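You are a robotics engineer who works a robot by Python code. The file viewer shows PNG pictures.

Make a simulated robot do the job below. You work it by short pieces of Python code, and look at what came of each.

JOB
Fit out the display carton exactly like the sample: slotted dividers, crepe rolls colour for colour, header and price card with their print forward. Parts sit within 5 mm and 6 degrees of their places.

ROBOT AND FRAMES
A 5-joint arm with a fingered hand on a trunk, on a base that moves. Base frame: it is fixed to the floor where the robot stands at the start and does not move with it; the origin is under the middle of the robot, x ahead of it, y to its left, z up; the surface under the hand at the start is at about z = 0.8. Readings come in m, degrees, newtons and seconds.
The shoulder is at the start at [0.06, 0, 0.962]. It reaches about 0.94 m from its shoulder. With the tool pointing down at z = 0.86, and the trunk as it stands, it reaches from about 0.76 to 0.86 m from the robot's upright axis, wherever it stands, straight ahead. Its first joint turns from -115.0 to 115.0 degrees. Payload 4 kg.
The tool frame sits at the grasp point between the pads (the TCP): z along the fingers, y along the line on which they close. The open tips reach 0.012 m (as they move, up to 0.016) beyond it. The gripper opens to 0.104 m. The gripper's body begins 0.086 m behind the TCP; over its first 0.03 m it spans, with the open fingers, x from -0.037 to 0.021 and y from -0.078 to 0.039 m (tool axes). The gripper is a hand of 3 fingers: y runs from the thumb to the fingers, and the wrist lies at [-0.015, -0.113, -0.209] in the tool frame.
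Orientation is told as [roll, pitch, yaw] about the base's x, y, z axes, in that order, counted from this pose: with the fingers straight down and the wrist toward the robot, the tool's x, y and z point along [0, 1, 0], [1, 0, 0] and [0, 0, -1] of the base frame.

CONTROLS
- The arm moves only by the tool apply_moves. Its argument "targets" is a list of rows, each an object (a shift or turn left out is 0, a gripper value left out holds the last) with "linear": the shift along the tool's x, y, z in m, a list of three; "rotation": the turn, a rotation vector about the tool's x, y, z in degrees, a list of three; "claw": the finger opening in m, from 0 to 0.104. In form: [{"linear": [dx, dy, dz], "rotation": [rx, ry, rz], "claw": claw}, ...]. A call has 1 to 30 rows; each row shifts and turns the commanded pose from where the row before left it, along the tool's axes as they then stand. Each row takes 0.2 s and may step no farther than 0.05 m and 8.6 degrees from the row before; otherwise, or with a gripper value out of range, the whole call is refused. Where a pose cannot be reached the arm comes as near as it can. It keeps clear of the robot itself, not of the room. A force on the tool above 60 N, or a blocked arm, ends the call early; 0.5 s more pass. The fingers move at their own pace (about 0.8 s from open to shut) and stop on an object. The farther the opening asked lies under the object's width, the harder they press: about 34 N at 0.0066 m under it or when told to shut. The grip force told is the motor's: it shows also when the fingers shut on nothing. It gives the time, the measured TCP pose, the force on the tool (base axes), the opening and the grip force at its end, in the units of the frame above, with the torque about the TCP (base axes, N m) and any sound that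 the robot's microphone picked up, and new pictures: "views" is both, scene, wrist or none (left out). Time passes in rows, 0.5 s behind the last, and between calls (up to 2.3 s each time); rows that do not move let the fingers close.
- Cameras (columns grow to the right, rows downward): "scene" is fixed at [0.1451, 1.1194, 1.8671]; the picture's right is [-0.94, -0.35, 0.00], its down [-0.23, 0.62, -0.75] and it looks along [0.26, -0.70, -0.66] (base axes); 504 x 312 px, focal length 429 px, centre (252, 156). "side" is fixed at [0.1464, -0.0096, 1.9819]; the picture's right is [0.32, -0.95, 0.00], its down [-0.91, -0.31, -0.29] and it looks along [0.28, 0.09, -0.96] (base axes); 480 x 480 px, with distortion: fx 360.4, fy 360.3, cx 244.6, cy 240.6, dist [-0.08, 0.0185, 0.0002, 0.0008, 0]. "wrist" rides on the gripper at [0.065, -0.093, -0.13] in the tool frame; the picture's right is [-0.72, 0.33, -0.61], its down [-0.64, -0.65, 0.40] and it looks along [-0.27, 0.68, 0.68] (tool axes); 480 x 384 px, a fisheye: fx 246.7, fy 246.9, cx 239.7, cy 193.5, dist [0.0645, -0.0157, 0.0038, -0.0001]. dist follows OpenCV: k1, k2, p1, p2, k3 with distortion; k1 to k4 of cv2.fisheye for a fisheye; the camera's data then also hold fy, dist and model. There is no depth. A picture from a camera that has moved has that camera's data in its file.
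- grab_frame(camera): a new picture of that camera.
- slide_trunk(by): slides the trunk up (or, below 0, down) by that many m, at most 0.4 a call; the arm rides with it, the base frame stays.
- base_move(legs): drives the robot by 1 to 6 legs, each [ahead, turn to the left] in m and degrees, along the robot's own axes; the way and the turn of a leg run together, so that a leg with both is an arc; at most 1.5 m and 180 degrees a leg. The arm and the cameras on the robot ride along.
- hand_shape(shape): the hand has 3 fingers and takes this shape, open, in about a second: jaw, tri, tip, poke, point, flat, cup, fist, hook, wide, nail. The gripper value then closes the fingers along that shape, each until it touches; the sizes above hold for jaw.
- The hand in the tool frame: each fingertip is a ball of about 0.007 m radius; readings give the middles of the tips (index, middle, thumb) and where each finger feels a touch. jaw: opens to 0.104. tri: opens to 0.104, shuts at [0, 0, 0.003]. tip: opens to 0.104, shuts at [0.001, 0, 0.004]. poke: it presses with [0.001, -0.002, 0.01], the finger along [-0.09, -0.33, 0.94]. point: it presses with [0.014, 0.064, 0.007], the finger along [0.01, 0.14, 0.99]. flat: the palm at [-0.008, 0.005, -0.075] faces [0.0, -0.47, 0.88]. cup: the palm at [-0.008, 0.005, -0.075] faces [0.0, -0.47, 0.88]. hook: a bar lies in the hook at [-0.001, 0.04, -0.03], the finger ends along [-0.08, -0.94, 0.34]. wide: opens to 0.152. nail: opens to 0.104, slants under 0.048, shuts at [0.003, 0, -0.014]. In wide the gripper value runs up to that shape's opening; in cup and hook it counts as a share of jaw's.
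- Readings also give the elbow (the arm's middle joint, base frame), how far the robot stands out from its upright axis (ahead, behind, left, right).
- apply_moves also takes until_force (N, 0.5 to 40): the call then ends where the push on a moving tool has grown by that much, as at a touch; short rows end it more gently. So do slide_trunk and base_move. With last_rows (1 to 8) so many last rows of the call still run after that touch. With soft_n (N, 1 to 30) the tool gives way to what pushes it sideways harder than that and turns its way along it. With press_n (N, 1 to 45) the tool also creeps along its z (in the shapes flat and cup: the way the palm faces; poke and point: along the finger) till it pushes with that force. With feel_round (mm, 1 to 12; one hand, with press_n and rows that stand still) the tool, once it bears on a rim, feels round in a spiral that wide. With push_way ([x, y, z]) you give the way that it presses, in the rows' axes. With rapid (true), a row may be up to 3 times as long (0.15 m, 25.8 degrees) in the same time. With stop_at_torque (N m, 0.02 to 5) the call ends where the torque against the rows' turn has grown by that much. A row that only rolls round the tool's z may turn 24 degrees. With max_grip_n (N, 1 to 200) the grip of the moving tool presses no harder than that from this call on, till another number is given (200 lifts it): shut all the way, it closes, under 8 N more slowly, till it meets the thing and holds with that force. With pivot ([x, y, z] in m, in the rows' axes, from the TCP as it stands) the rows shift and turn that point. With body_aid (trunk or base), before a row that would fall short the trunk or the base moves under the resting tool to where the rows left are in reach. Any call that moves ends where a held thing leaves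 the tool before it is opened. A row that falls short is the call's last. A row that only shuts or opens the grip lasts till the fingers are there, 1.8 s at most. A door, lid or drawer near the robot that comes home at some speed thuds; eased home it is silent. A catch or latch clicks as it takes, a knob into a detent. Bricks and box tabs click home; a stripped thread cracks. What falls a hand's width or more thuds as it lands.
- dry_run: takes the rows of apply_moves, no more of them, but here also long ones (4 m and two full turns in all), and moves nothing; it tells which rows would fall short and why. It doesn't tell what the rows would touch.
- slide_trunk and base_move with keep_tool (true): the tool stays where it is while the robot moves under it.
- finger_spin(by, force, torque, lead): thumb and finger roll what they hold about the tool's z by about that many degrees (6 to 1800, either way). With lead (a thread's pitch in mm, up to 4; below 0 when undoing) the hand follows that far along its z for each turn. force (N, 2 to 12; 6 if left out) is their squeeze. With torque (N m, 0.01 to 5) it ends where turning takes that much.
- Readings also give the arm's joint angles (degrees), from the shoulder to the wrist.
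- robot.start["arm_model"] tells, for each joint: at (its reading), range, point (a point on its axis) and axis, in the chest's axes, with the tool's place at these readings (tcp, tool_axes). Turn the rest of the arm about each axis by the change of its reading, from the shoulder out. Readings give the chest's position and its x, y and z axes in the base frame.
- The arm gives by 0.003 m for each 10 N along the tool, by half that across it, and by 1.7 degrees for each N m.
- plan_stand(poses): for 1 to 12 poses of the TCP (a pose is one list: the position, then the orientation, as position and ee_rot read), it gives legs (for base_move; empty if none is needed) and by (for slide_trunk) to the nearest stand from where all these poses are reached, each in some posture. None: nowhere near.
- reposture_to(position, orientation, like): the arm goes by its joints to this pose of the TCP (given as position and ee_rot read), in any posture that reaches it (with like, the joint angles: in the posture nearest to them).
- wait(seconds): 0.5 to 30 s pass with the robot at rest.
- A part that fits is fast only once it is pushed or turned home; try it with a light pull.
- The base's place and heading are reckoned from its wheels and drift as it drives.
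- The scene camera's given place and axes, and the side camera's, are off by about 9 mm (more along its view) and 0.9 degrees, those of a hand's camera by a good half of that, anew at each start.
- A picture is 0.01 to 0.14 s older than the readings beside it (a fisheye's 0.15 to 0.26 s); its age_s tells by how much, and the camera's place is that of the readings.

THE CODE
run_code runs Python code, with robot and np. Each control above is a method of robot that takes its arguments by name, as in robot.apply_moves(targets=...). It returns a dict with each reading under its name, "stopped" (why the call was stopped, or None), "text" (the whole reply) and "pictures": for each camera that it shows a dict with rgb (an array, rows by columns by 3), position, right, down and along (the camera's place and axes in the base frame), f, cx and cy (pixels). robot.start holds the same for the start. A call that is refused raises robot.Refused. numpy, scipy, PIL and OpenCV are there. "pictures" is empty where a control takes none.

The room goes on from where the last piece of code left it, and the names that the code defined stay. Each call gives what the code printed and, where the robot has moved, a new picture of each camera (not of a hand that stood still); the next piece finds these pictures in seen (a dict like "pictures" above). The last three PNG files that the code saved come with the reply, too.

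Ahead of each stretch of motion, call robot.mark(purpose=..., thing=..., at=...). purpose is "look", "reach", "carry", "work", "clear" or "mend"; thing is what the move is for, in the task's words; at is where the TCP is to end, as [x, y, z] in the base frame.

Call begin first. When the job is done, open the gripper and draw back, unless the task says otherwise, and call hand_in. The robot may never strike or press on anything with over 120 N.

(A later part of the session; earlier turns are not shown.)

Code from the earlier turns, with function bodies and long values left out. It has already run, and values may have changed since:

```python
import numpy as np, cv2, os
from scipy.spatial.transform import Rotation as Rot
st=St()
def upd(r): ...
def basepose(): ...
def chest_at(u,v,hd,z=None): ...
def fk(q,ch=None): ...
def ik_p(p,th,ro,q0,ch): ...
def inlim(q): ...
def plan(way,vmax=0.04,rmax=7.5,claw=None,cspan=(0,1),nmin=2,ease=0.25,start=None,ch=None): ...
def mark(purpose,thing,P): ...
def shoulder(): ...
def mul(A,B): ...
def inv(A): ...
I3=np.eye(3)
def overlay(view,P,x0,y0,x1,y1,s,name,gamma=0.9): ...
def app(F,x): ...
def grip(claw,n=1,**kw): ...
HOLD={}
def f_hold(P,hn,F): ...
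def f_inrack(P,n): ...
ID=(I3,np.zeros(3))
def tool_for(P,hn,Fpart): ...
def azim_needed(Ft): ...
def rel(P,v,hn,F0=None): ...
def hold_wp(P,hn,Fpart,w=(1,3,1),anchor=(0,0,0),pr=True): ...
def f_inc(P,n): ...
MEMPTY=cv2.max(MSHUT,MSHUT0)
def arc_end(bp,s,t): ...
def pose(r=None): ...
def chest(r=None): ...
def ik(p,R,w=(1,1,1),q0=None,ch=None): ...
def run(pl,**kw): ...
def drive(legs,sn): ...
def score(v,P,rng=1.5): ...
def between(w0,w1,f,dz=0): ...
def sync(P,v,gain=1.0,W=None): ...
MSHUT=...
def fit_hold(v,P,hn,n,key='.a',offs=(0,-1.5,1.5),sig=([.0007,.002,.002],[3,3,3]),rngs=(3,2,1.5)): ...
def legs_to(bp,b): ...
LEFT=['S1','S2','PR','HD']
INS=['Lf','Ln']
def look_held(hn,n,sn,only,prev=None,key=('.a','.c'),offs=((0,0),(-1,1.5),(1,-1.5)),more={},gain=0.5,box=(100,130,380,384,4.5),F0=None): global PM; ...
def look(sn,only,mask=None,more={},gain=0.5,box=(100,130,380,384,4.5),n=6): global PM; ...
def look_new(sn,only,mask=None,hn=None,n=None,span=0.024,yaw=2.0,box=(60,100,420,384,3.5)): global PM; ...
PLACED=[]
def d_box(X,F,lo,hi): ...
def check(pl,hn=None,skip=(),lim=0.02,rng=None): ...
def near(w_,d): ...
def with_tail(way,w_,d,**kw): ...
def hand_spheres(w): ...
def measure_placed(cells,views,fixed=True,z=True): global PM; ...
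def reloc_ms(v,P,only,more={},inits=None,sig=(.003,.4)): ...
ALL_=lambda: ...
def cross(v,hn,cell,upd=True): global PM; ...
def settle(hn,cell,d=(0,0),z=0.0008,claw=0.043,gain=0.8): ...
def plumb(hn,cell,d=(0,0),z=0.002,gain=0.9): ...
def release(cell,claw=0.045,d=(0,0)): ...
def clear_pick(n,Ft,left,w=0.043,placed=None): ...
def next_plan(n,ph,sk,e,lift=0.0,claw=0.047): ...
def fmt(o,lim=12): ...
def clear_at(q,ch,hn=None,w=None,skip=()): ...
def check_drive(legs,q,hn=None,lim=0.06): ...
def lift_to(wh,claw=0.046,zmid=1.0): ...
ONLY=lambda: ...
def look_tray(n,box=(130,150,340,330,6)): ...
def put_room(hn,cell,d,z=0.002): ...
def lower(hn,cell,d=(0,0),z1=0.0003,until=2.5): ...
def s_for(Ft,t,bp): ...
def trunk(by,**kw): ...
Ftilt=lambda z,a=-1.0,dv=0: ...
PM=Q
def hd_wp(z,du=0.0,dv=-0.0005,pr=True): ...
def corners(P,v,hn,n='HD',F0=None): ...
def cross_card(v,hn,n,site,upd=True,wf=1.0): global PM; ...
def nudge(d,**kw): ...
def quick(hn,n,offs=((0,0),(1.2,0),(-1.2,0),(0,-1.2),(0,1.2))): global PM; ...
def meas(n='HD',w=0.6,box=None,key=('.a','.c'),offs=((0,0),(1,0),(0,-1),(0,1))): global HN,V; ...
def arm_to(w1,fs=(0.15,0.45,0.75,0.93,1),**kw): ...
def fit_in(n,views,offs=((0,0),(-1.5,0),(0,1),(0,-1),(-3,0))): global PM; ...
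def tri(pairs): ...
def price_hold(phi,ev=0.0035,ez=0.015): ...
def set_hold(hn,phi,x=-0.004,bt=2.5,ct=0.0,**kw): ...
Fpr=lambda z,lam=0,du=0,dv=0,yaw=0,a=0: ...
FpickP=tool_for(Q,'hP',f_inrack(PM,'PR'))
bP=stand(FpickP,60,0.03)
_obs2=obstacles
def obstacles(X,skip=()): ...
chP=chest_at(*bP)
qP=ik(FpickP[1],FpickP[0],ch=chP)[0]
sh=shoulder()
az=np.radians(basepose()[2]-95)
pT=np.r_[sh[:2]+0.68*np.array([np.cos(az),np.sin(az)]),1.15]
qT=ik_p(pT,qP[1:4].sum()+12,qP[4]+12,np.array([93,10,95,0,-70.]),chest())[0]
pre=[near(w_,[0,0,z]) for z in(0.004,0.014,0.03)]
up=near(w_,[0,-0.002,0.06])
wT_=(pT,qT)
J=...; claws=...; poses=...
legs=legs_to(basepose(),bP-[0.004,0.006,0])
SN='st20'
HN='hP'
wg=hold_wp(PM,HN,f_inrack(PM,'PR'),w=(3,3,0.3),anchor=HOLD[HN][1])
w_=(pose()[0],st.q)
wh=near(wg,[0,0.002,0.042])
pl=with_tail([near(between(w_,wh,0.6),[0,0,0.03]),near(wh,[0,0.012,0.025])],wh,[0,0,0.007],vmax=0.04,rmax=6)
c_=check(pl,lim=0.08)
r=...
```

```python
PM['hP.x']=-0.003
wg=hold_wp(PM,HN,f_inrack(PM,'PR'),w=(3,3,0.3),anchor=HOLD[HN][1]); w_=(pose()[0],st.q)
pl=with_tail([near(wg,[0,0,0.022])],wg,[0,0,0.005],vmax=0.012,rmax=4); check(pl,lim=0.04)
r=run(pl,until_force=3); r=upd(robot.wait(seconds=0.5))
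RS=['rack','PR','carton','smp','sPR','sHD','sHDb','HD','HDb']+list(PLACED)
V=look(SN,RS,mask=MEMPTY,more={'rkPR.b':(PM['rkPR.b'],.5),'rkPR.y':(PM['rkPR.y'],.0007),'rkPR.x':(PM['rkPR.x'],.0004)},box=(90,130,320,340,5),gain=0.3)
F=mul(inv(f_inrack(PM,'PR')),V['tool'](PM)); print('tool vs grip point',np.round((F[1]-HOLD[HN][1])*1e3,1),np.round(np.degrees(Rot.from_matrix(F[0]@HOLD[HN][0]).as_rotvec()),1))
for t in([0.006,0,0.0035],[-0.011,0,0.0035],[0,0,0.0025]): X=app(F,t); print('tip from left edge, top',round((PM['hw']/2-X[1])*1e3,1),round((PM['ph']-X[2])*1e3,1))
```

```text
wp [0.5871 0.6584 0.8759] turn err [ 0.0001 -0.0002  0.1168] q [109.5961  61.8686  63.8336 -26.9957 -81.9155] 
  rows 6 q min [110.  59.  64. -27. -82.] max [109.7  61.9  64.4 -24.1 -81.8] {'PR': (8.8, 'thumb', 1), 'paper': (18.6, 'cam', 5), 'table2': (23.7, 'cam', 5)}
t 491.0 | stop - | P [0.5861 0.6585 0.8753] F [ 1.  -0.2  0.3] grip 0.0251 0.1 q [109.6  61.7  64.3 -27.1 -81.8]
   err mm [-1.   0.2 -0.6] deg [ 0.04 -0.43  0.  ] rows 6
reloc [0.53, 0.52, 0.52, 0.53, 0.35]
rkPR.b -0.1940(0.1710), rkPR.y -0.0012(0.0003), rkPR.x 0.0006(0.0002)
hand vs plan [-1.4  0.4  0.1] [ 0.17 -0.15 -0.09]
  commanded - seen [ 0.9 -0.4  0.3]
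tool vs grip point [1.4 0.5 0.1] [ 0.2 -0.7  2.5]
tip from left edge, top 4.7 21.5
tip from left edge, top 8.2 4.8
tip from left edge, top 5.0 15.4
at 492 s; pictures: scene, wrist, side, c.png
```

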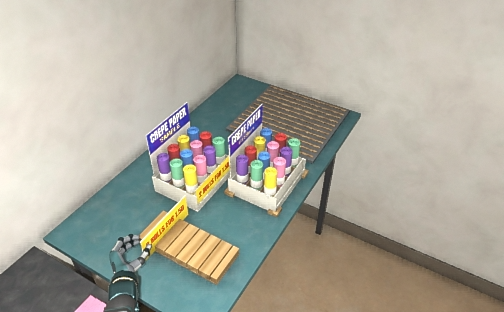

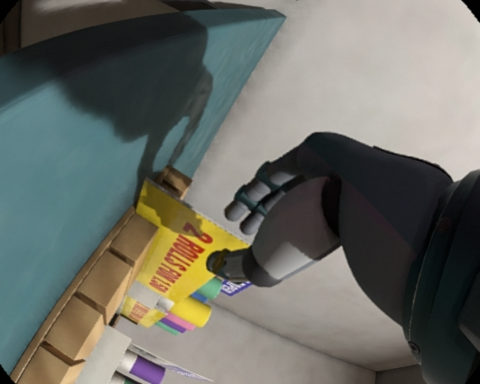

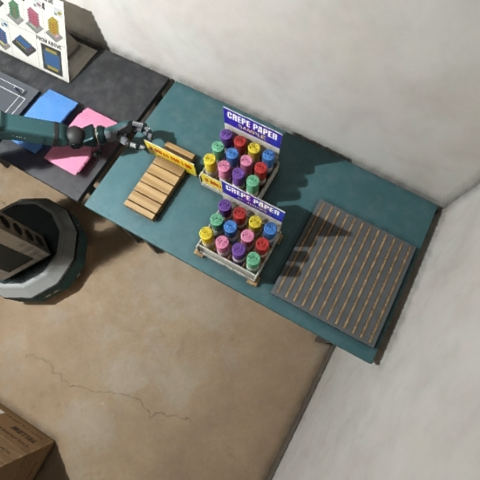

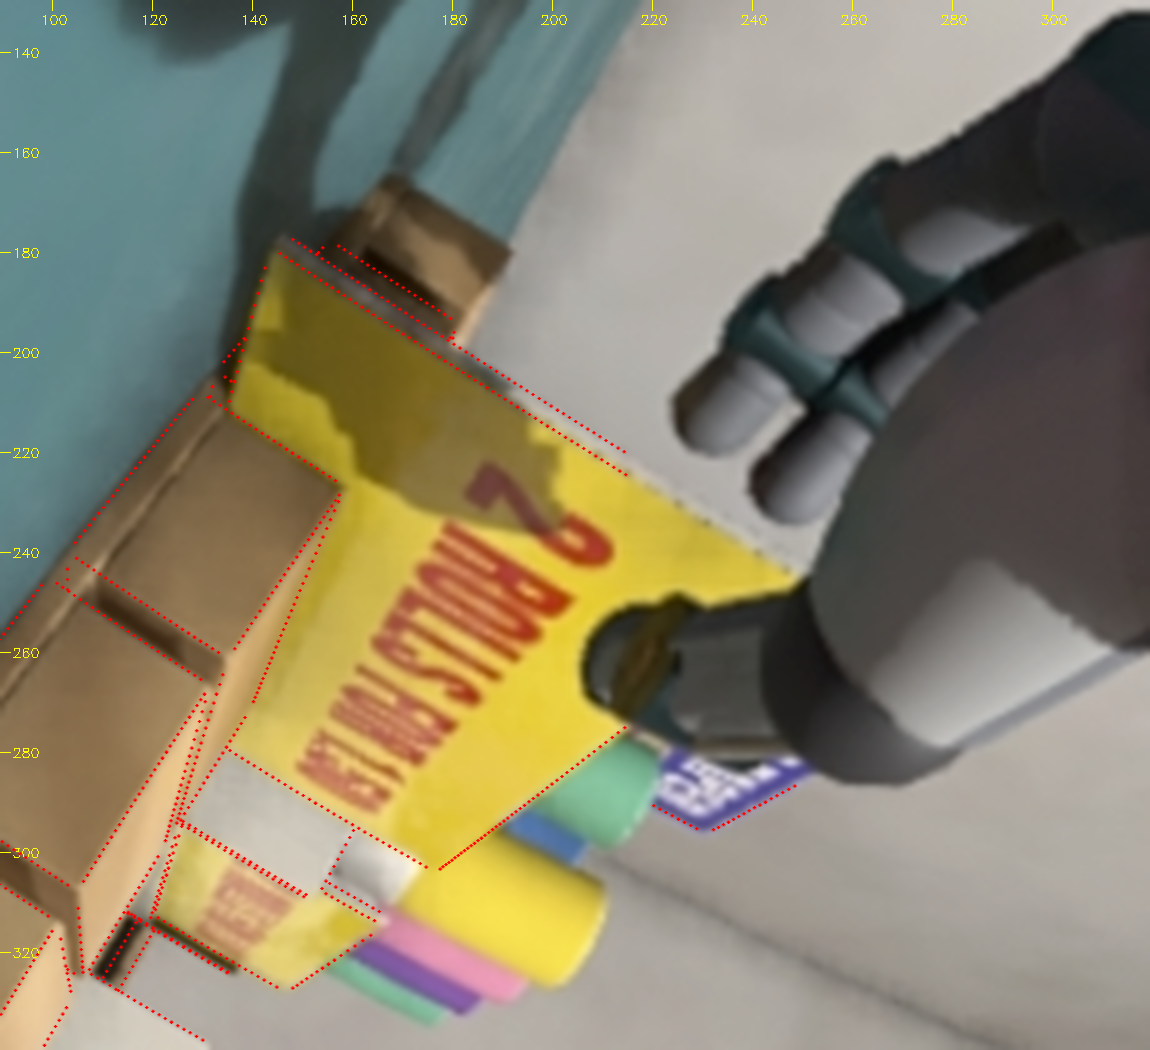

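```python
print(SN,HN,LEFT,INS,PLACED)
print({k:round(v,4) for k,v in PM.items() if k.startswith('hP.')})
print(pose(),basepose())
```

```text
st20 hP ['PR'] ['Lf', 'Ln', 'Sr', 'Sm', 'Sl', 'HD'] ['B1', 'M1', 'B2', 'F1', 'B3', 'B4', 'M2', 'M3', 'F2', 'F3', 'M4', 'F4']
{'hP.x': -0.003, 'hP.y': 0.0, 'hP.z': 0.0, 'hP.a': 0.0, 'hP.b': 0.5198, 'hP.c': -2.4454}
(array([0.5866, 0.6584, 0.8763]), array([[ 0.0056,  0.9989,  0.0467],
       [ 0.2089,  0.0445, -0.9769],
       [-0.9779,  0.0152, -0.2084]])) [ 0.0284  1.2802 59.9102]
at 492 s; pictures: none, as the robot has not moved
```

```python
SITE=['carton','smp','sPR','sHD','sHDb','rack','HD','HDb']+PLACED
r=grip(0.0,max_grip_n=12)
print(r['text'][:1500])
```

```text
t 492.8 | stop - | P [0.5857 0.6588 0.876 ] F [-1.4  0.3  0.1] grip 0.0001 12.2 q [109.6  61.7  64.3 -27.1 -81.8]
   mean force [-0.31, 0.07, -0.23]
   touch [[0.0059, 0.0011, 0.0032], [-0.011, 0.0005, 0.0043], [-0.0002, -0.0038, 0.0027]]
   tips [[0.006, 0.0051, 0.0047], [-0.0113, 0.0052, 0.0039], [-0.0005, -0.0091, 0.0026]]
t: 492.8
position: [0.6238, 0.5928, 0.8792]
ee_rot: [-78.0, -1.1, -3.4]
ft_force: [-1.3, 0.5, 0.1]
mean force: [-0.31, 0.07, -0.23]
torque: [-0.02, -0.01, 0.01]
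grip_width: 0.0001
grip_force: 12.2
shape: jaw
fingertips: [[0.006, 0.0051, 0.0047], [-0.0113, 0.0052, 0.0039], [-0.0005, -0.0091, 0.0026]]
touch: [[0.0059, 0.0011, 0.0032], [-0.011, 0.0005, 0.0043], [-0.0002, -0.0038, 0.0027]]
joint angles: [109.6, 61.7, 0.0, 64.3, 0.0, -27.1, -81.8]
elbow: [0.3456, 1.0541, 1.114]
joints allow a turn about the tool's z of: [0.0, -20.0]
trunk travel left (down, up): [-0.498, 0.492]
robot x, y, heading: [0.133, 1.268, 54.1]
stands out: [0.286, 0.286, 0.326, 0.822]
chest position: [0.1324, 1.2693, 0.9842]
chest axes: [[0.5878, 0.809, 0.0001], [-0.809, 0.5878, 0.0002], [0.0001, -0.0002, 1.0]]
at 493 s; pictures: scene, wrist, side
```

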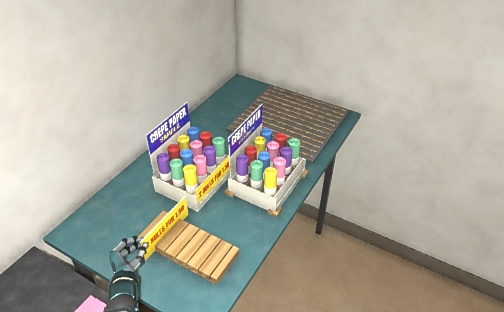

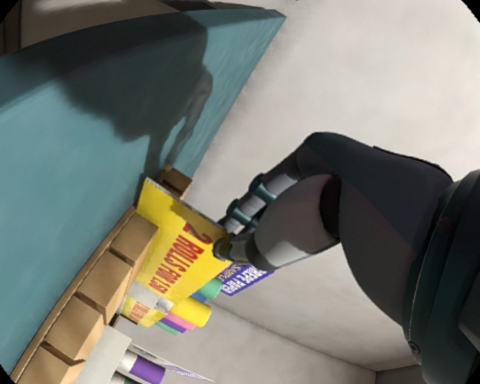

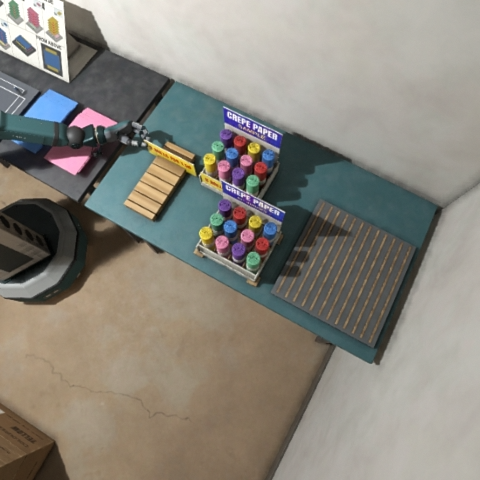

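```python
FputP=tool_for(PM,HN,Fpr(0.011,4.5,yaw=1.0))
print(FputP[1], pose()[0])
mark('carry','price card',FputP[1])
LEFT.remove('PR')
r=trunk(0.04,until_force=5)
print(r.get('touch'),r['fingertips'])
PM['hP.x']=-0.0045
r=upd(robot.wait(seconds=0.5)); print(r['mean force'],r['torque'])
V,HN=look_held(HN,'PR',SN,SITE,key=('.a','.c'),offs=((0,0),(1,0),(-1,0),(0,1.5),(0,-1.5)),box=(80,140,300,384,3.5))
```

```text
[0.3441 0.2954 0.8853] [0.5866 0.6584 0.8763]
t 496.1 | stop - | P [0.5846 0.6586 0.9155] F [-0.1  0.3  1. ] grip 0.0001 12.0 q [109.6  61.6  64.1 -26.8 -81.8]
   touch [[0.0067, 0.0007, 0.0028], [-0.0123, -0.0002, 0.0036], [-0.0004, -0.0037, 0.0029]]
   trunk moved 0.0398
[[0.0067, 0.0007, 0.0028], [-0.0123, -0.0002, 0.0036], [-0.0004, -0.0037, 0.0029]] [[0.0074, 0.0049, 0.0032], [-0.0121, 0.0051, 0.0042], [0.0001, -0.0078, 0.0027]]
[0.35, -0.29, -0.3] [0.01, -0.02, 0.0]
reloc [0.52, 0.52, 0.52, 0.52, 0.51]
hand vs plan [-0.5  0.6  0.2] [ 0.23  0.   -0.07]
hold [(0.52, (1, 0)), (0.25, (0, -1.5)), (0.24, (0, 0)), (0.19, (0, 1.5)), (0.17, (-1, 0))]
hP_v152.x -0.0026(0.0002), hP_v152.y -0.0032(0.0004), hP_v152.z 0.0004(0.0002), hP_v152.a 3.3780(0.0729), hP_v152.b 0.1427(0.3117), hP_v152.c -2.7083(0.0709)
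NOT SYNCED
at 497 s; pictures: scene, wrist, side, c.png
```

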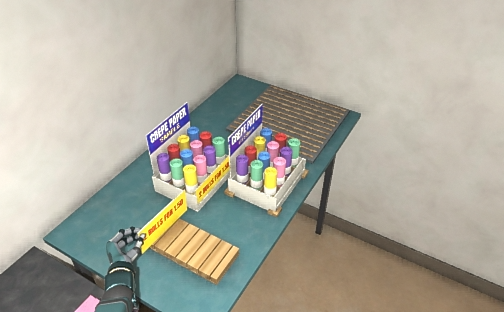

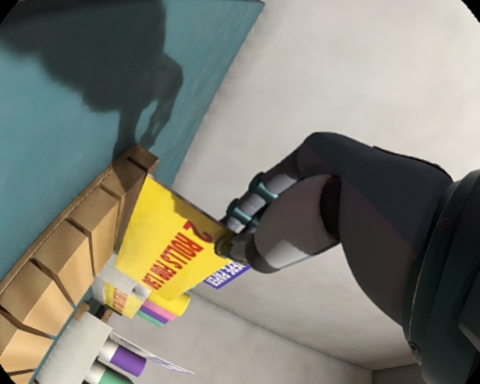

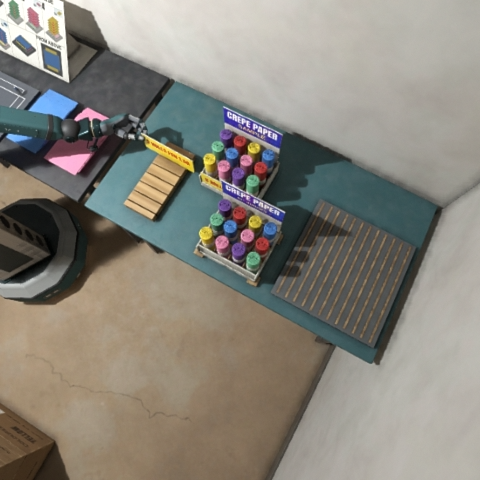

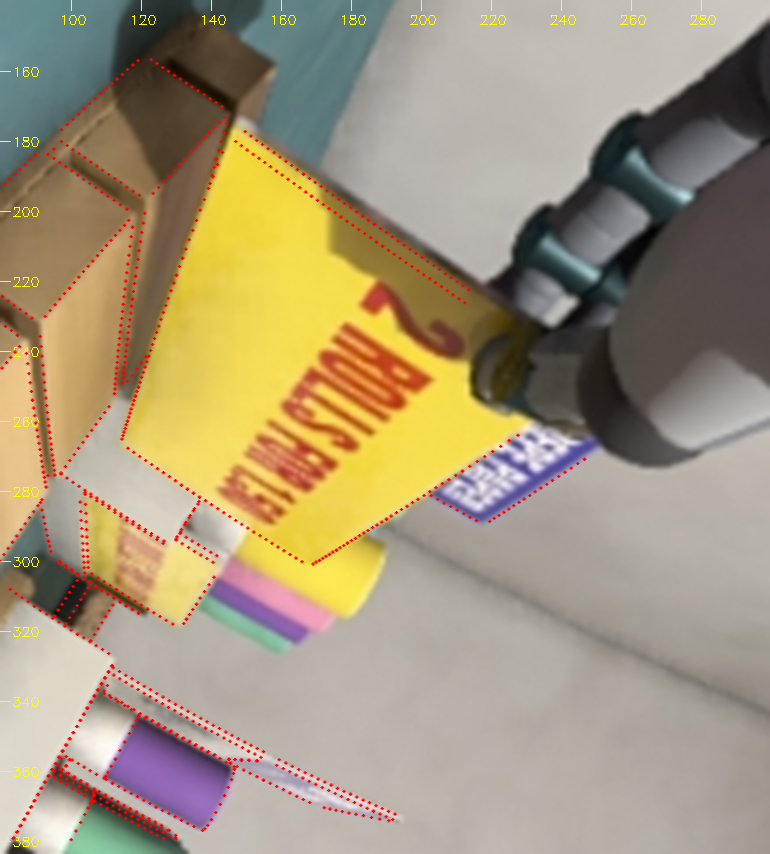

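```python
print(HOLD['hP'])
res=[]
for x0 in (-0.0045,-0.003):
  for y0 in (-0.002,0,0.002):
    for c0 in (-3.5,-2.5):
        Q=dict(PM); Q[HN+'.x']=x0; Q[HN+'.y']=y0; Q[HN+'.z']=0.0; Q[HN+'.c']=c0; Q[HN+'.a']=3.0
        import io,contextlib
        with contextlib.redirect_stdout(io.StringIO()):
            Q=fit_hold(V,Q,HN,'PR',key='.a',offs=(0,),rngs=(4,2,1.5))
        vv=dict(V); vv['only']=['PR','PRb']; vv['step']=3
        res.append((score(vv,Q),Q)); print(x0,y0,c0,round(res[-1][0],2),[round(Q[HN+k]*(1e3 if k in('.x','.y','.z') else 1),2) for k in('.x','.y','.z','.a','.b','.c')])
```

```text
(array([[ 0.    ,  0.2079, -0.9781],
       [ 1.    ,  0.    ,  0.    ],
       [ 0.    , -0.9781, -0.2079]]), array([0.    , 0.1003, 0.0733]))
-0.0045 -0.002 -3.5 0.52 [-2.73, -3.74, 0.32, 3.39, -0.3, -2.75]
-0.0045 -0.002 -2.5 0.52 [-2.66, -3.45, 0.4, 3.39, -0.07, -2.72]
-0.0045 0 -3.5 0.45 [-1.34, 2.13, 1.84, 3.48, 4.34, -2.59]
-0.0045 0 -2.5 0.45 [-1.66, 2.56, 1.96, 3.55, 4.28, -2.32]
-0.0045 0.002 -3.5 0.78 [-1.75, 0.29, 0.61, 3.32, 0.42, -3.1]
-0.0045 0.002 -2.5 0.79 [-1.74, 0.28, 0.6, 3.32, 0.4, -3.11]
-0.003 -0.002 -3.5 0.57 [-1.3, 0.72, 1.06, 3.36, 2.07, -2.96]
-0.003 -0.002 -2.5 0.47 [-1.29, 1.84, 1.69, 3.5, 3.86, -2.48]
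-0.003 0 -3.5 0.8 [-1.5, -0.02, 0.54, 3.32, 0.43, -3.16]
-0.003 0 -2.5 0.79 [-1.52, -0.01, 0.55, 3.32, 0.43, -3.15]
-0.003 0.002 -3.5 0.79 [-1.59, 0.09, 0.57, 3.31, 0.43, -3.14]
-0.003 0.002 -2.5 0.8 [-1.52, 0.02, 0.55, 3.32, 0.43, -3.15]
at 497 s; pictures: none, as the robot has not moved
```

```python
PM=max(res,key=lambda r:r[0])[1]
overlay(V,PM,80,140,300,384,3.5,'c.png')
sync(PM,V,0.5,V['W_'])
F0=f_inrack(PM,'PR') if True else None
print('vs rack pose',*[np.round(x,2) for x in rel(PM,V,HN,F0)])
corners(PM,V,HN,'PR',F0)
print('abs',*[np.round(x,2) for x in rel(PM,V,HN,ID)])
print('target frame',np.round(f_inc(PM,'PR')[1]*1e3,1),np.degrees(Rot.from_matrix(f_inc(PM,'PR')[0]).as_rotvec()))
```

```text
commanded - seen [ 0.4 -0.1 -0.1]
vs rack pose [-0.55  5.5  34.81] [ 3.6  -0.17 -0.69]
left [ 0.68  5.29 41.31] right [-1.77  5.71 28.32]
abs [583.9  563.49 837.38] [ 3.61 -0.36 -0.66]
target frame [348.8 195.  801. ] [0.     0.     0.0799]
at 497 s; pictures: c.png
```

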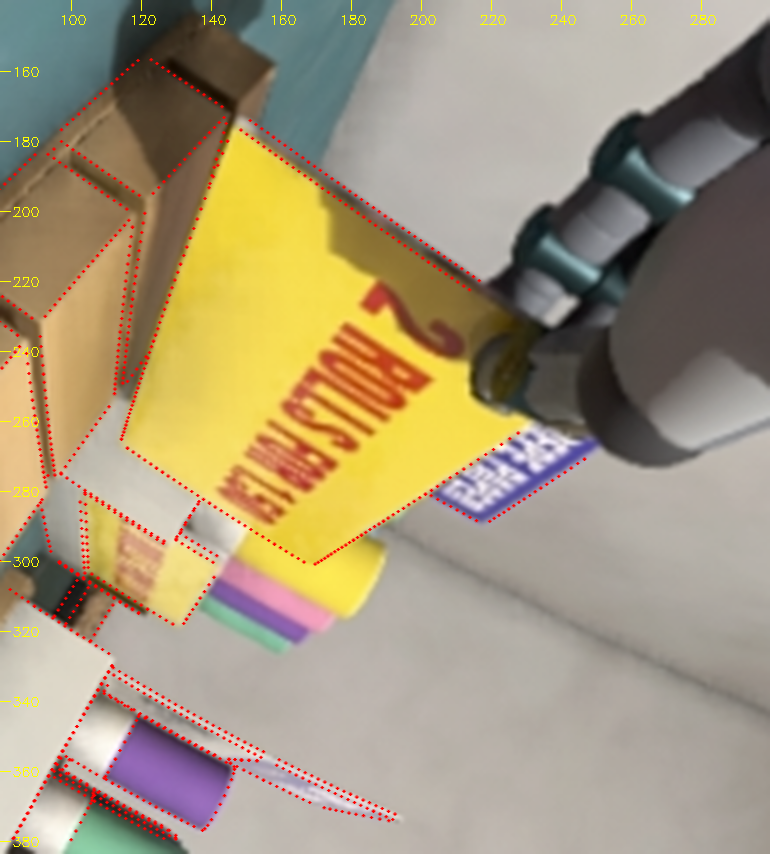

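```python
V0,HN0=V,HN
V,HN=look_held(HN,'PR',SN,SITE,key=('.a','.c'),offs=((0,0),(1,0)),box=(80,140,300,384,3.5),gain=0)
corners(PM,V,HN,'PR',F0); print(V['W_'].keys() if isinstance(V['W_'],dict) else type(V['W_']))
```

```text
reloc [0.53, 0.53, 0.53, 0.53, 0.52]
hand vs plan [-0.4  0.1  0.1] [ 0.1   0.03 -0.02]
hold [(0.79, (1, 0)), (0.79, (0, 0))]
hP_v153.x -0.0013(0.0002), hP_v153.y -0.0003(0.0003), hP_v153.z 0.0005(0.0001), hP_v153.a 3.3053(0.0681), hP_v153.b 0.4372(0.1514), hP_v153.c -3.2058(0.0681)
NOT SYNCED
left [ 0.9   4.99 41.24] right [-1.72  5.42 28.26]
dict_keys(['position', 'right', 'down', 'along', 'f', 'cx', 'cy', 'fy', 'dist', 'model', 'age_s', 'rgb', 'f32', 'std', 'r', 'corr'])
at 497 s; pictures: c.png
```

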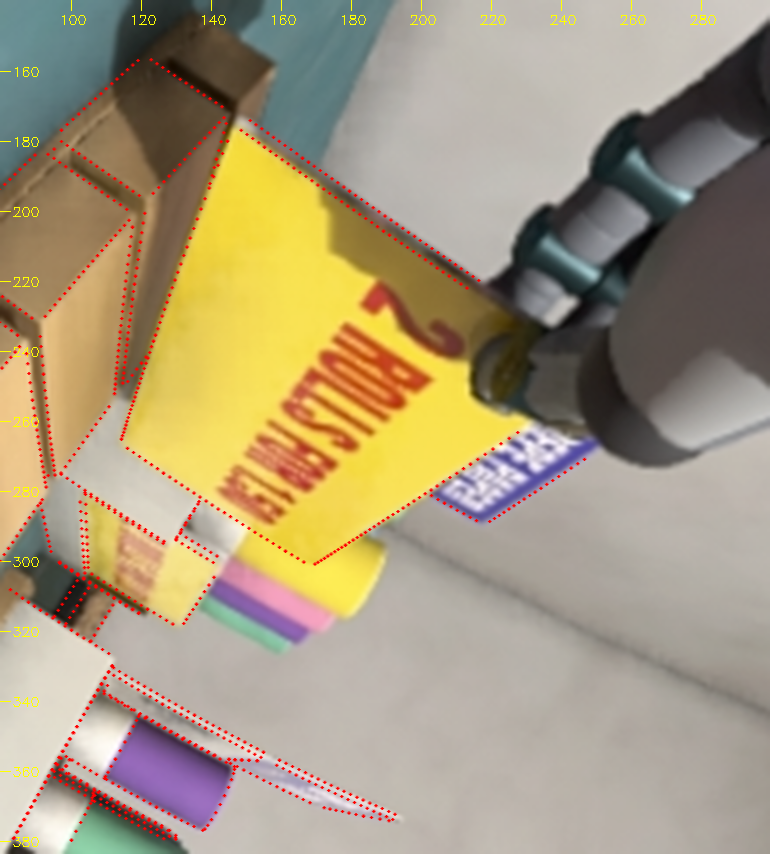

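```python
r=upd(robot.wait(seconds=1.5)); print(r['t'],r['mean force'],r['grip_force'],r['touch'])
V,HN=look_held(HN,'PR',SN,SITE,key=('.a','.c'),offs=((0,0),(1,0)),box=(80,140,300,384,3.5),gain=0)
corners(PM,V,HN,'PR',F0)
```

```text
498.1 [-0.08, 0.04, -0.1] 12.0 [[0.0072, 0.0004, 0.0033], [-0.0108, -0.0003, 0.0037], [0.0003, -0.0026, 0.0026]]
reloc [0.53, 0.53, 0.53, 0.53, 0.52]
hand vs plan [-0.4  0.   0.2] [ 0.1   0.03 -0.02]
hold [(0.79, (0, 0)), (0.79, (1, 0))]
hP_v154.x -0.0012(0.0002), hP_v154.y -0.0003(0.0003), hP_v154.z 0.0005(0.0001), hP_v154.a 3.2937(0.0677), hP_v154.b 0.4562(0.1512), hP_v154.c -3.2193(0.0684)
NOT SYNCED
left [ 0.94  4.94 41.24] right [-1.74  5.36 28.3 ]
at 498 s; pictures: scene, wrist, side, c.png
```

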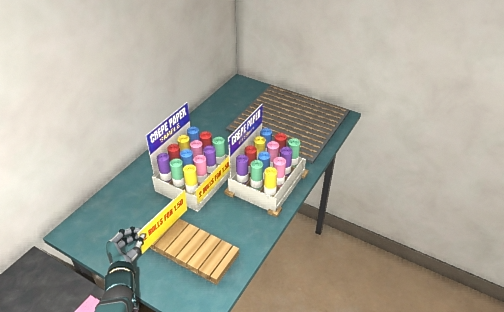

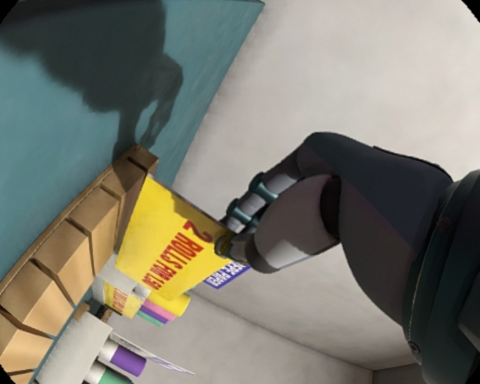

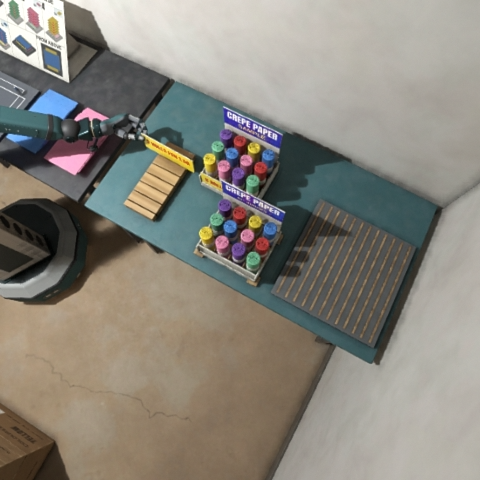

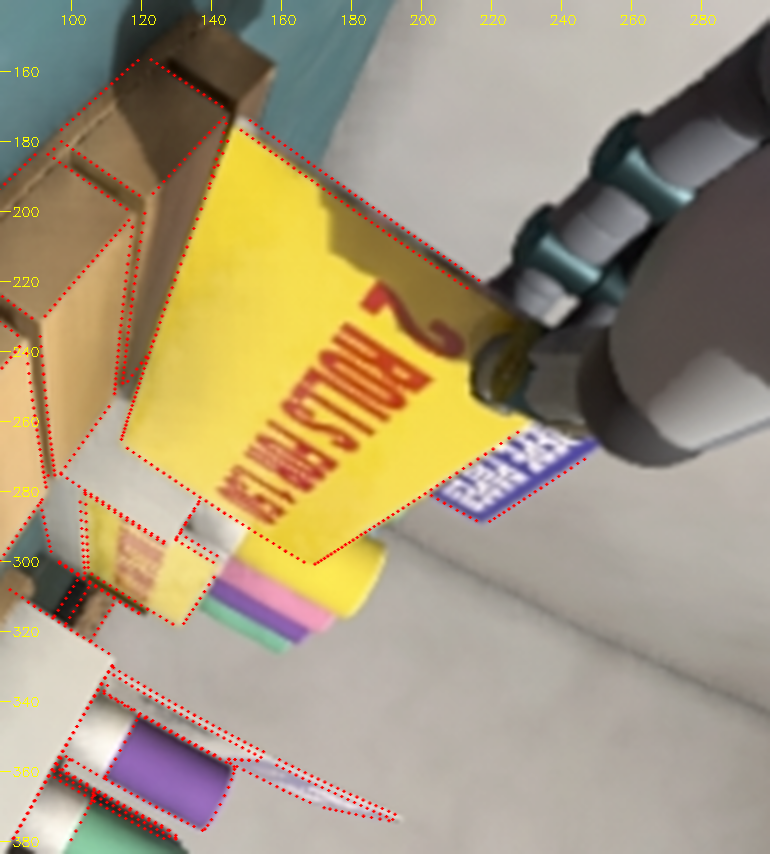

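```python
bp=basepose()
for yaw in (1.0,2.0):
  Ft=tool_for(PM,HN,Fpr(0.011,4.5,yaw=yaw,dv=0.001))
  for t in (-4,-2,0,2):
    s=s_for(Ft,t,bp); e=arc_end(bp,s,t)
    print(yaw,t,round(s,4),np.round(e,3), 'az',np.round(azim_needed(Ft)[0],2))
```

```text
1.0 -4 -0.469 [-0.22   0.884 55.886] az -48.02
1.0 -2 -0.4708 [-0.214  0.878 57.886] az -48.02
1.0 0 -0.4727 [-0.208  0.872 59.886] az -48.02
1.0 2 -0.4747 [-0.202  0.866 61.886] az -48.02
2.0 -4 -0.4853 [-0.229  0.87  55.886] az -47.02
2.0 -2 -0.4871 [-0.223  0.864 57.886] az -47.02
2.0 0 -0.489 [-0.217  0.858 59.886] az -47.02
2.0 2 -0.491 [-0.21   0.852 61.886] az -47.02
at 498 s; pictures: none, as the robot has not moved
```

```python
def card_pts(P=None):
    P=P or PM
    return np.array([[0,y,z] for y in np.linspace(-P['hw']/2,P['hw']/2,15) for z in np.linspace(0,P['ph'],5)])
def card_clear(q,ch,hn,skip=()):
    p,R=fk(q,ch); F=f_hold(PM,hn,(R,p)); X=card_pts()@F[0].T+F[1]
    return {k:float(d.min()) for k,d in obstacles(X,skip).items()}
bp=basepose()
Fh=Fpr(0.045,4.5,du=-0.02,dv=0.001,yaw=1.5)
Ft=tool_for(PM,HN,Fpr(0.02,4.5,yaw=1.5,dv=0.001))
for t in (0,-2):
    s=s_for(Ft,t,bp); e=arc_end(bp,s,t); ch=chest_at(*e)
    q,er,dp=ik(Ft[1],Ft[0],ch=ch); print(t,s,e,q,er)
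t=0; s=s_for(Ft,t,bp); e=arc_end(bp,s,t); ch1=chest_at(*e); qf=ik(Ft[1],Ft[0],ch=ch1)[0]
az=np.radians(-48.5)
for ret in (0.12,0.15,0.18,0.21):
    p=pose()[0]-ret*np.array([np.cos(az),np.sin(az),0])+[0,0,0.025]
    q,er=ik_p(p,qf[1:4].sum(),qf[4],st.q,chest())
    best={}
    for f in np.linspace(0,1,30):
        for k,v in card_clear(q,chest_at(*arc_end(bp,s*f,t*f)),HN).items(): best[k]=min(best.get(k,9),v)
    print(ret,q,er,inlim(q),{k:round(v*1e3) for k,v in best.items() if v<0.06})
    check_drive([[s,t]],q)
```

```text
0 -0.4808470217256078 [-0.2124  0.8649 59.8862] [107.4124  59.3929  78.2309 -43.8541 -81.0243] [-0.0005  0.0006 -0.0085]
-2 -0.47894385059728317 [-0.2187  0.8709 57.8862] [105.4122  60.3092  76.2502 -42.7897 -81.0244] [-0.0005  0.0005 -0.0082]
0.12 [109.8548  43.8411  99.8274 -49.8987 -81.0243] 1.5700924586837752e-16 True {'F3': 29, 'M4': 51, 'F4': 2, 'carton': 5}
drive ends [-0.212  0.865 59.886] {'paper': (48, 'cam')}
0.15 [109.9173  40.5954 106.6963 -53.5219 -81.0243] 2.5438405243138006e-16 True {'F3': 58, 'F4': 30, 'carton': 7}
drive ends [-0.212  0.865 59.886] {'paper': (47, 'cam')}
0.18 [109.9853  37.5675 113.1984 -56.9961 -81.0243] 1.5700924586837752e-16 True {'F4': 59, 'carton': 34, 'paper': 54}
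drive ends [-0.212  0.865 59.886] {'paper': (47, 'cam')}
0.21 [110.0596  34.7286 119.4037 -60.3625 -81.0243] 1.5700924586837752e-16 True {'paper': 44}
drive ends [-0.212  0.865 59.886] {'paper': (48, 'cam')}
at 498 s; pictures: none, as the robot has not moved
```

```python
p0=pose()[0]; w0=(p0,st.q)
pc=p0-0.185*np.array([np.cos(az),np.sin(az),0])+[0,0,0.035]
wc=(pc,ik_p(pc,qf[1:4].sum(),qf[4],st.q,chest())[0])
w1=between(w0,wc,0.08,dz=0.015); w2=between(w0,wc,0.4,dz=0.017)
pl=plan([w1,w2,wc],vmax=0.025)
check(pl,lim=0.05)
best={}
for q in pl[2]:
    for k,v in card_clear(q,chest(),HN).items(): best[k]=min(best.get(k,9),v)
print({k:round(v*1e3) for k,v in best.items() if v<0.06})
print([round(card_clear(q,chest(),HN).get('rack',0)*1e3,1) for q in pl[2]])
print([np.round((p-p0)*1e3) for p,R in pl[0]])
```

```text
rows 11 q min [110.  36.  65. -56. -82.] max [110.   60.9 114.5 -27.2 -81. ] {'paper': (45.6, 'cam', 0)}
{'table': 37, 'sample': 28, 'paper': 57}
[0.0, 0.0, 0.0, 0.0, 0.0, 0.0, 0.0, 0.0, 0.0, 0.0, 0.0]
[array([-1.,  2.,  4.]), array([-7.,  7., 14.]), array([-19.,  22.,  23.]), array([-34.,  39.,  28.]), array([-50.,  57.,  31.]), array([-66.,  74.,  33.]), array([-81.,  92.,  34.]), array([-97., 110.,  34.]), array([-111.,  126.,   35.]), array([-120.,  135.,   35.]), array([-123.,  139.,   35.])]
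at 498 s; pictures: none, as the robot has not moved
```

```python
w1=between(w0,wc,0.035,dz=0.015); w2=between(w0,wc,0.35,dz=0.019)
pl=plan([w1,w2,wc],vmax=0.025)
print([np.round((p-p0)*1e3) for p,R in pl[0]][:4], obstacles(np.array([[0.58,0.5,0.85]])).keys())
r=run(pl); print(r['touch'])
if not r['stopped'] and len(r['touch'] or [])==3:
    bp=basepose(); s=s_for(Ft,0,bp); print('s',s)
    r=drive([[s,0]],'st21'); SN='st21'; print(r['touch'])
```

```text
[array([-1.,  1.,  4.]), array([-4.,  5., 16.]), array([-17.,  19.,  25.]), array([-33.,  37.,  30.])] dict_keys(['B1', 'M1', 'B2', 'F1', 'B3', 'B4', 'M2', 'M3', 'F2', 'F3', 'M4', 'F4', 'carton', 'tray', 'table', 'wall', 'sample', 'sHD', 'inHD', 'table2', 'paper', 'sign', 'bwall'])
t 500.8 | stop - | P [0.464  0.7974 0.9501] F [-0.1 -0.6  0.2] grip 0.0001 11.6 q [110.   35.3 114.5 -55.8 -81.4]
   touch [[0.0069, 0.0007, 0.0029], [-0.012, 0.0, 0.0044], [0.0001, -0.0034, 0.0023]]
   err mm [ 0.1 -0.1 -1.1] deg [-0.06  0.21  0.07] rows 11
[[0.0069, 0.0007, 0.0029], [-0.012, 0.0, 0.0044], [0.0001, -0.0034, 0.0023]]
s -0.4808470217256078
t 503.9 | stop - | P [0.2121 0.3694 0.951 ] F [-0.6  0.1 -0.1] grip 0.0001 12.0 q [110.   35.4 114.5 -55.8 -81.4]
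   touch [[0.0064, 0.0012, 0.0029], [-0.0114, -0.0003, 0.003], [-0.0008, -0.0033, 0.0032]]
planned [-0.2124  0.8649 59.8862] by wheels [-0.2241  0.8517 60.0558]
[[0.0064, 0.0012, 0.0029], [-0.0114, -0.0003, 0.003], [-0.0008, -0.0033, 0.0032]]
at 504 s; pictures: scene, wrist, side
```

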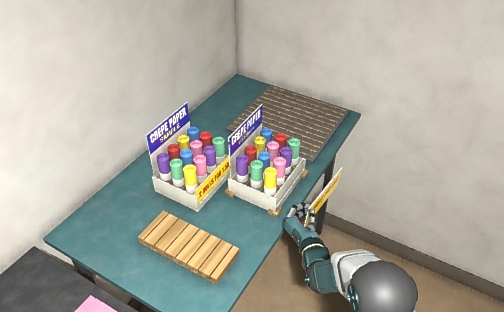

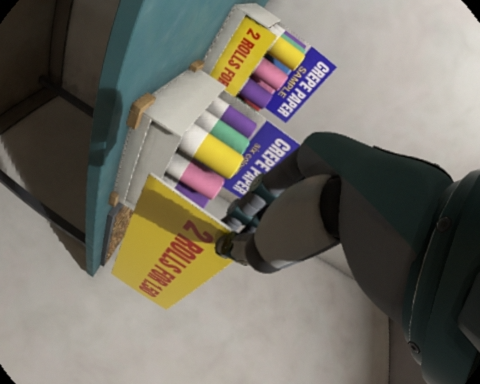

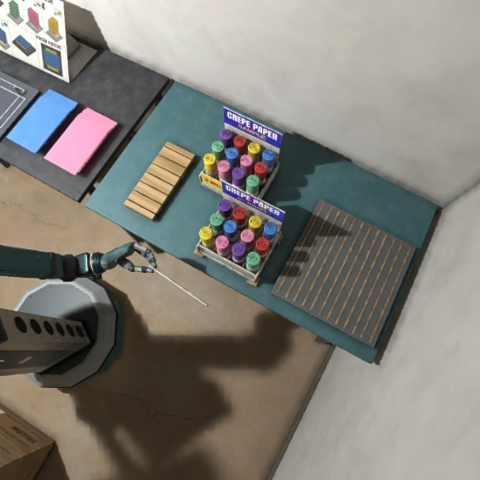

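```python
r=upd(robot.wait(seconds=0.5))
V,HN=look_new(SN,SITE,mask=MSHUT,hn=HN,n='PR',box=(80,0,350,330,2.6))
```

```text
search [[4.1132, -0.006, -0.0045, 0.5], [4.1112, -0.0015, -0.006, 0.5], [4.1109, 0.0, -0.0075, 0.5]] median 3.02
v155 n 422 / 495 med|r| 0.25
st21.x 0.0800(0.0010), st21.y 0.0242(0.0018), st21.c -3.3992(0.1233), v155.z 0.0096(0.0009), v155.a 0.6605(0.1209), v155.b -0.1508(0.0409)
score 0.5
  commanded - seen [ 0. -0.  0.]
base [-0.226   0.848  60.0598]
at 504 s; pictures: scene, wrist, side, c.png
```

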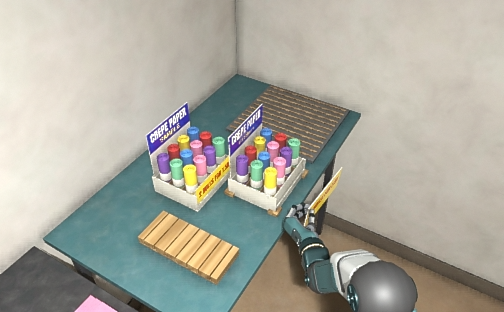

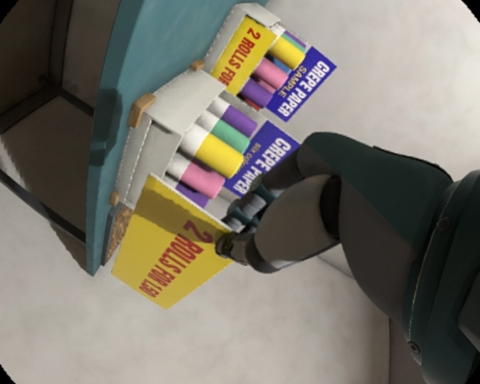

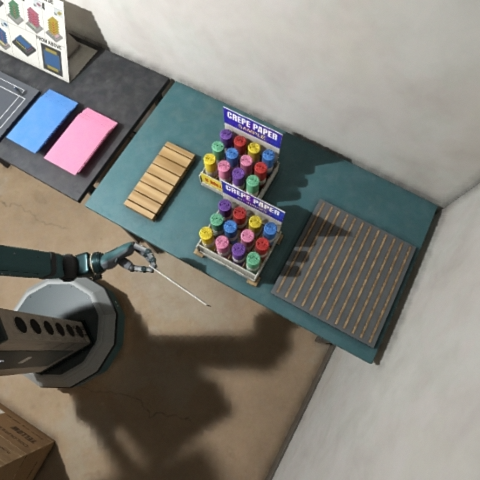

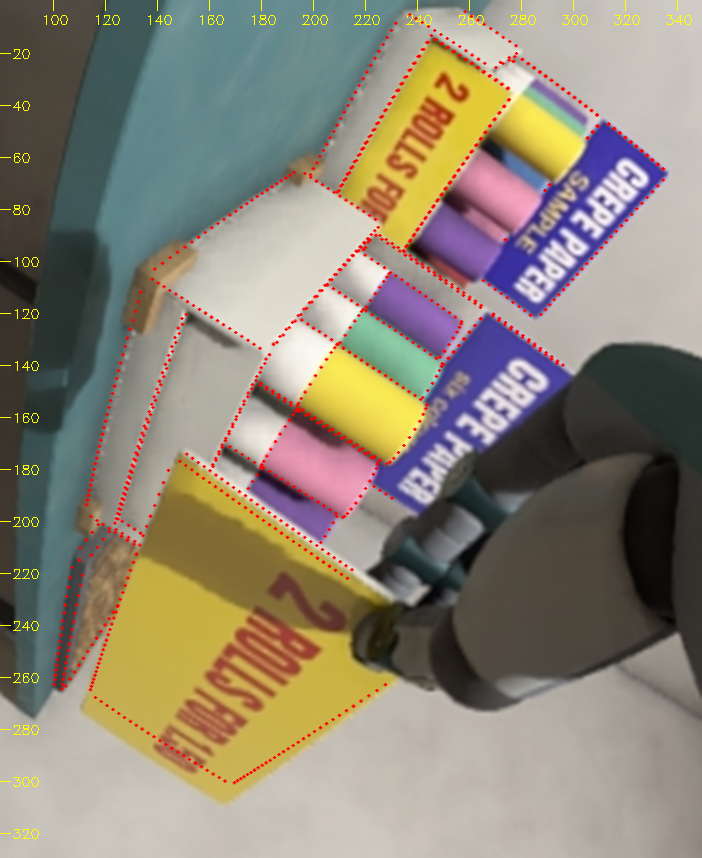

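```python
def multi_hold(V,HN,starts):
    res=[]
    for d in starts:
        Q=dict(PM)
        for k,x in d.items(): Q[HN+k]=Q[HN+k]+x
        with contextlib.redirect_stdout(io.StringIO()):
            Q=fit_hold(V,Q,HN,'PR',key='.a',offs=(0,),rngs=(4,2,1.5))
        vv=dict(V); vv['only']=['PR','PRb']; vv['step']=3
        res.append((score(vv,Q),Q,d))
    res.sort(key=lambda r:-r[0])
    for s_,Q,d in res[:5]: print(d,round(s_,2),[round(Q[HN+k]*(1e3 if k in('.x','.y','.z') else 1),2) for k in('.x','.y','.z','.a','.b','.c')])
    return res[0][1]
PM=multi_hold(V,HN,[{'.a':a,'.c':c} for a in(-1,0.5,2) for c in(-4,-2,2,4)])
overlay(V,PM,80,100,300,330,3.5,'c.png')
print(*[np.round(x,2) for x in rel(PM,V,HN,f_inc(PM,'PR'))]); corners(PM,V,HN,'PR')
fv=cross_card(V,HN,'PR',SITE,upd=False)
```

```text
{'.a': 0.5, '.c': -2} 0.88 [-0.13, -0.05, 0.78, 2.78, -0.42, -6.94]
{'.a': 0.5, '.c': -4} 0.87 [-0.1, -0.11, 0.78, 2.78, -0.42, -6.94]
{'.a': -1, '.c': -2} 0.87 [-0.11, -0.11, 0.79, 2.78, -0.41, -6.94]
{'.a': -1, '.c': -4} 0.87 [-0.08, -0.07, 0.81, 2.78, -0.33, -6.94]
{'.a': 0.5, '.c': 2} 0.54 [-1.34, 1.83, 1.43, 3.35, 0.01, -4.6]
[-140.46   70.01   76.73] [-0.36 -4.93 -4.65]
left [-132.08   69.67   76.45] right [-148.85   70.35   77.01]
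v155 n 540 / 595 med|r| 0.18
scene_now n 271 / 302 med|r| 0.15
side_now n 303 / 353 med|r| 0.13
[-140.3    69.76   77.57] [-0.33 -4.79 -4.72]
left [-131.79   69.4    77.33] right [-148.81   70.11   77.8 ]
fixed only
left [-131.36   69.25   75.52] right [-148.47   69.96   75.59]
at 504 s; pictures: c.png
```

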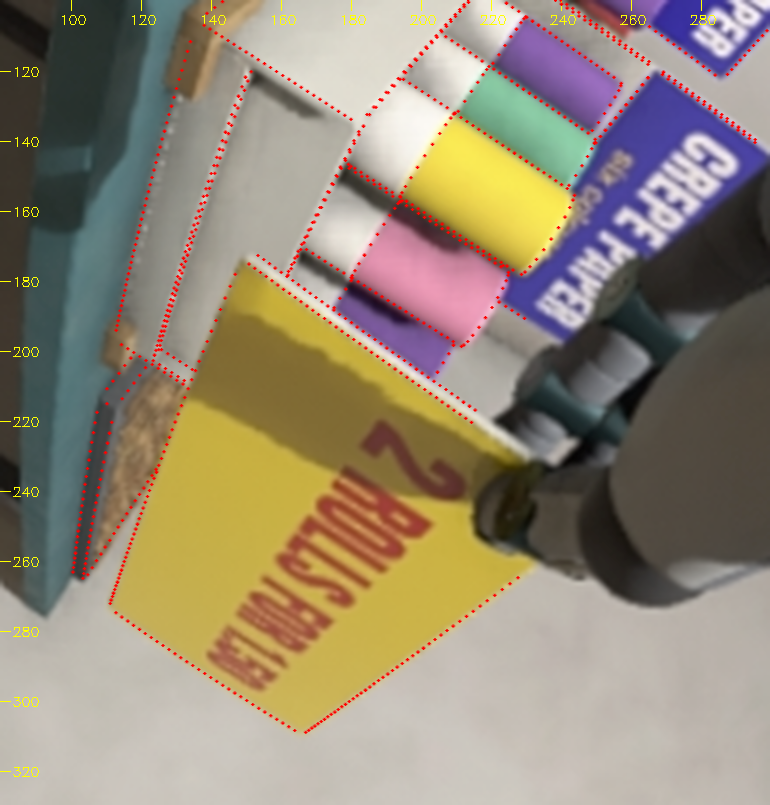

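```python
r=upd(robot.wait(seconds=1.5)); print(r['t'],r['mean force'],r['grip_force'],r['touch'],r['fingertips'])
V,HN=look_held(HN,'PR',SN,SITE,key=('.a','.c'),offs=((0,0),(0,-1)),box=(80,100,300,330,3.0),gain=0)
corners(PM,V,HN,'PR')
for lam in (4.5,):
    Fh=Fpr(0.045,lam,du=-0.02,dv=0.001,yaw=0)
    p,q=hold_wp(PM,HN,Fh,w=(1,1,0.05),anchor=(0,PM['hw']/2,0))
    F=mul(inv(f_inc(PM,'PR')),f_hold(PM,HN,(fk(q)[1],p))); print(F[1]*1e3,np.degrees(Rot.from_matrix(F[0]).as_rotvec()))
```

```text
505.9 [0.02, -0.02, -0.15] 12.1 [[0.0061, 0.0018, 0.0029], [-0.0111, 0.0003, 0.0033], [0.0005, -0.003, 0.0026]] [[0.0059, 0.0053, 0.0041], [-0.011, 0.0046, 0.0049], [-0.0002, -0.0076, 0.0014]]
reloc [0.53, 0.54, 0.53, 0.54, 0.31]
hand vs plan [0.4 0.2 1.2] [ 0.06  0.27 -0.01]
hold [(0.88, (0, -1)), (0.88, (0, 0))]
hP_v156.x 0.0000(0.0002), hP_v156.y -0.0002(0.0002), hP_v156.z 0.0008(0.0001), hP_v156.a 2.7798(0.0586), hP_v156.b -0.3770(0.1560), hP_v156.c -6.9581(0.0545)
NOT SYNCED
left [-131.93   69.73   77.67] right [-148.79   70.42   78.09]
  wp [0.3228 0.2966 0.9183] turn err [-0.0003  0.0003 -1.633 ] q [107.0072  53.2922  84.0458 -42.8893 -81.5403] 
[-22.9431   1.0419  45.0005] [-0.0644 -4.4994 -1.6321]
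at 506 s; pictures: scene, wrist, side, c.png
```

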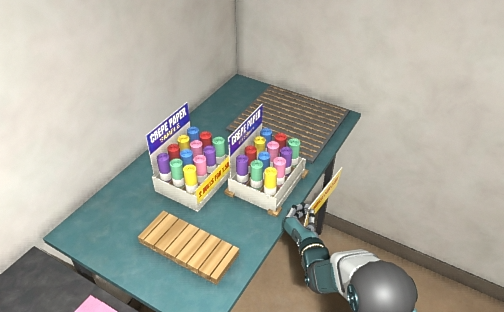

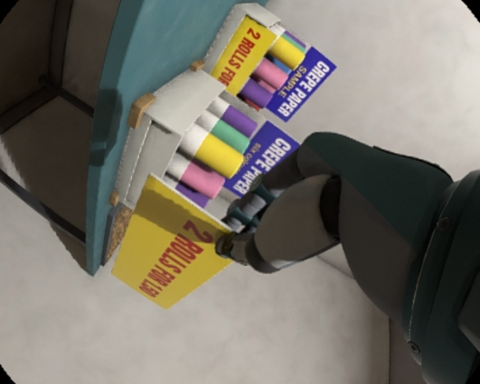

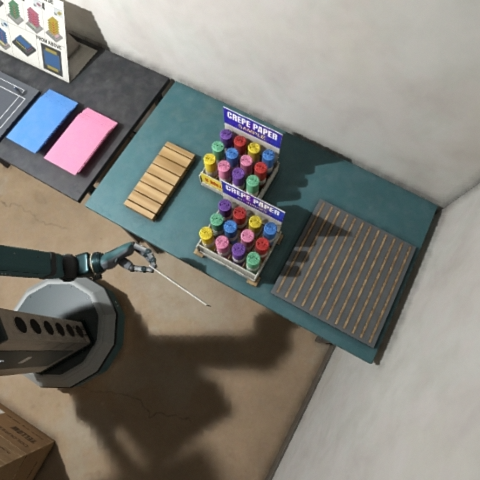

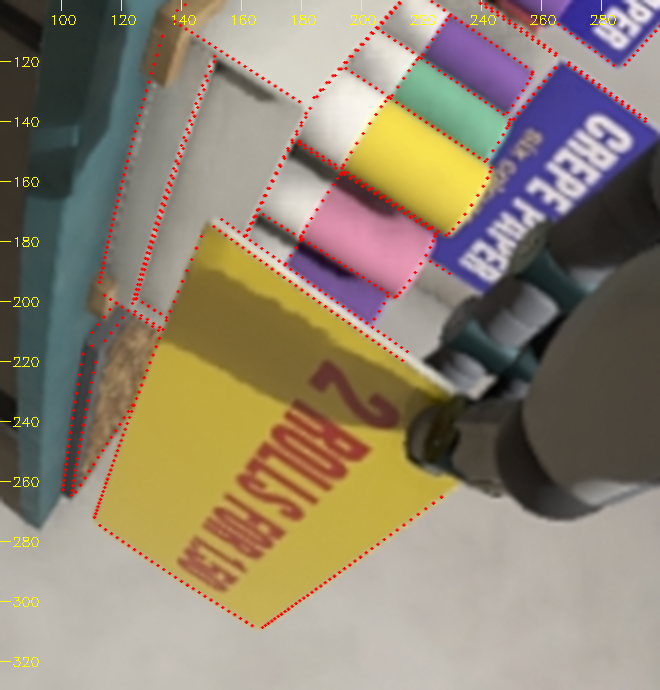

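```python
sync(PM,V,0.7,V['W_'])
bp=basepose()
Ft=tool_for(PM,HN,Fpr(0.03,4.5,yaw=2.3,dv=0.001))
for t in (0,):
    s=s_for(Ft,t,bp); e=arc_end(bp,s,t); ch=chest_at(*e)
    q,er,dp=ik(Ft[1],Ft[0],ch=ch); print(t,s,e,q,er)
    check_drive([[s,t]],st.q)
    print({k:round(v*1e3) for k,v in card_clear(st.q,ch,HN).items() if v<0.1})
# knuckle clearance at the lowest pose, shut and slightly open
for z in (0.045,0.02,0.011,0.008):
    F_=tool_for(PM,HN,Fpr(z,4.5,yaw=0,dv=0.0005))
    for w in (0.001,0.006):
        nm,X,r_=hand_spheres(w); X=X@F_[0].T+F_[1]
        print(z,w,{k:(round(float((d-r_).min())*1e3,1),str(nm[(d-r_).argmin()])) for k,d in obstacles(X).items() if (d-r_).min()<0.012})
```

```text
commanded - seen [ 0. -0.  0.]
0 -0.045546079754659186 [-0.2479  0.8087 60.0549] [103.0824  55.2633  84.1619 -44.8769 -81.6047] [-0.0006  0.0006 -0.0081]
drive ends [-0.248  0.809 60.055] {}
{}
0.045 0.001 {'F4': (1.1, 'middle')}
0.045 0.006 {'F4': (-0.3, 'middle')}
0.02 0.001 {'F4': (1.1, 'middle')}
0.02 0.006 {'F4': (-0.3, 'middle')}
0.011 0.001 {'F4': (1.1, 'middle'), 'carton': (4.2, 'index')}
0.011 0.006 {'F4': (-0.3, 'middle'), 'carton': (4.3, 'index')}
0.008 0.001 {'F4': (1.1, 'middle'), 'carton': (1.2, 'index')}
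0.008 0.006 {'F4': (-0.3, 'middle'), 'carton': (1.3, 'index')}
at 506 s; pictures: none, as the robot has not moved
```

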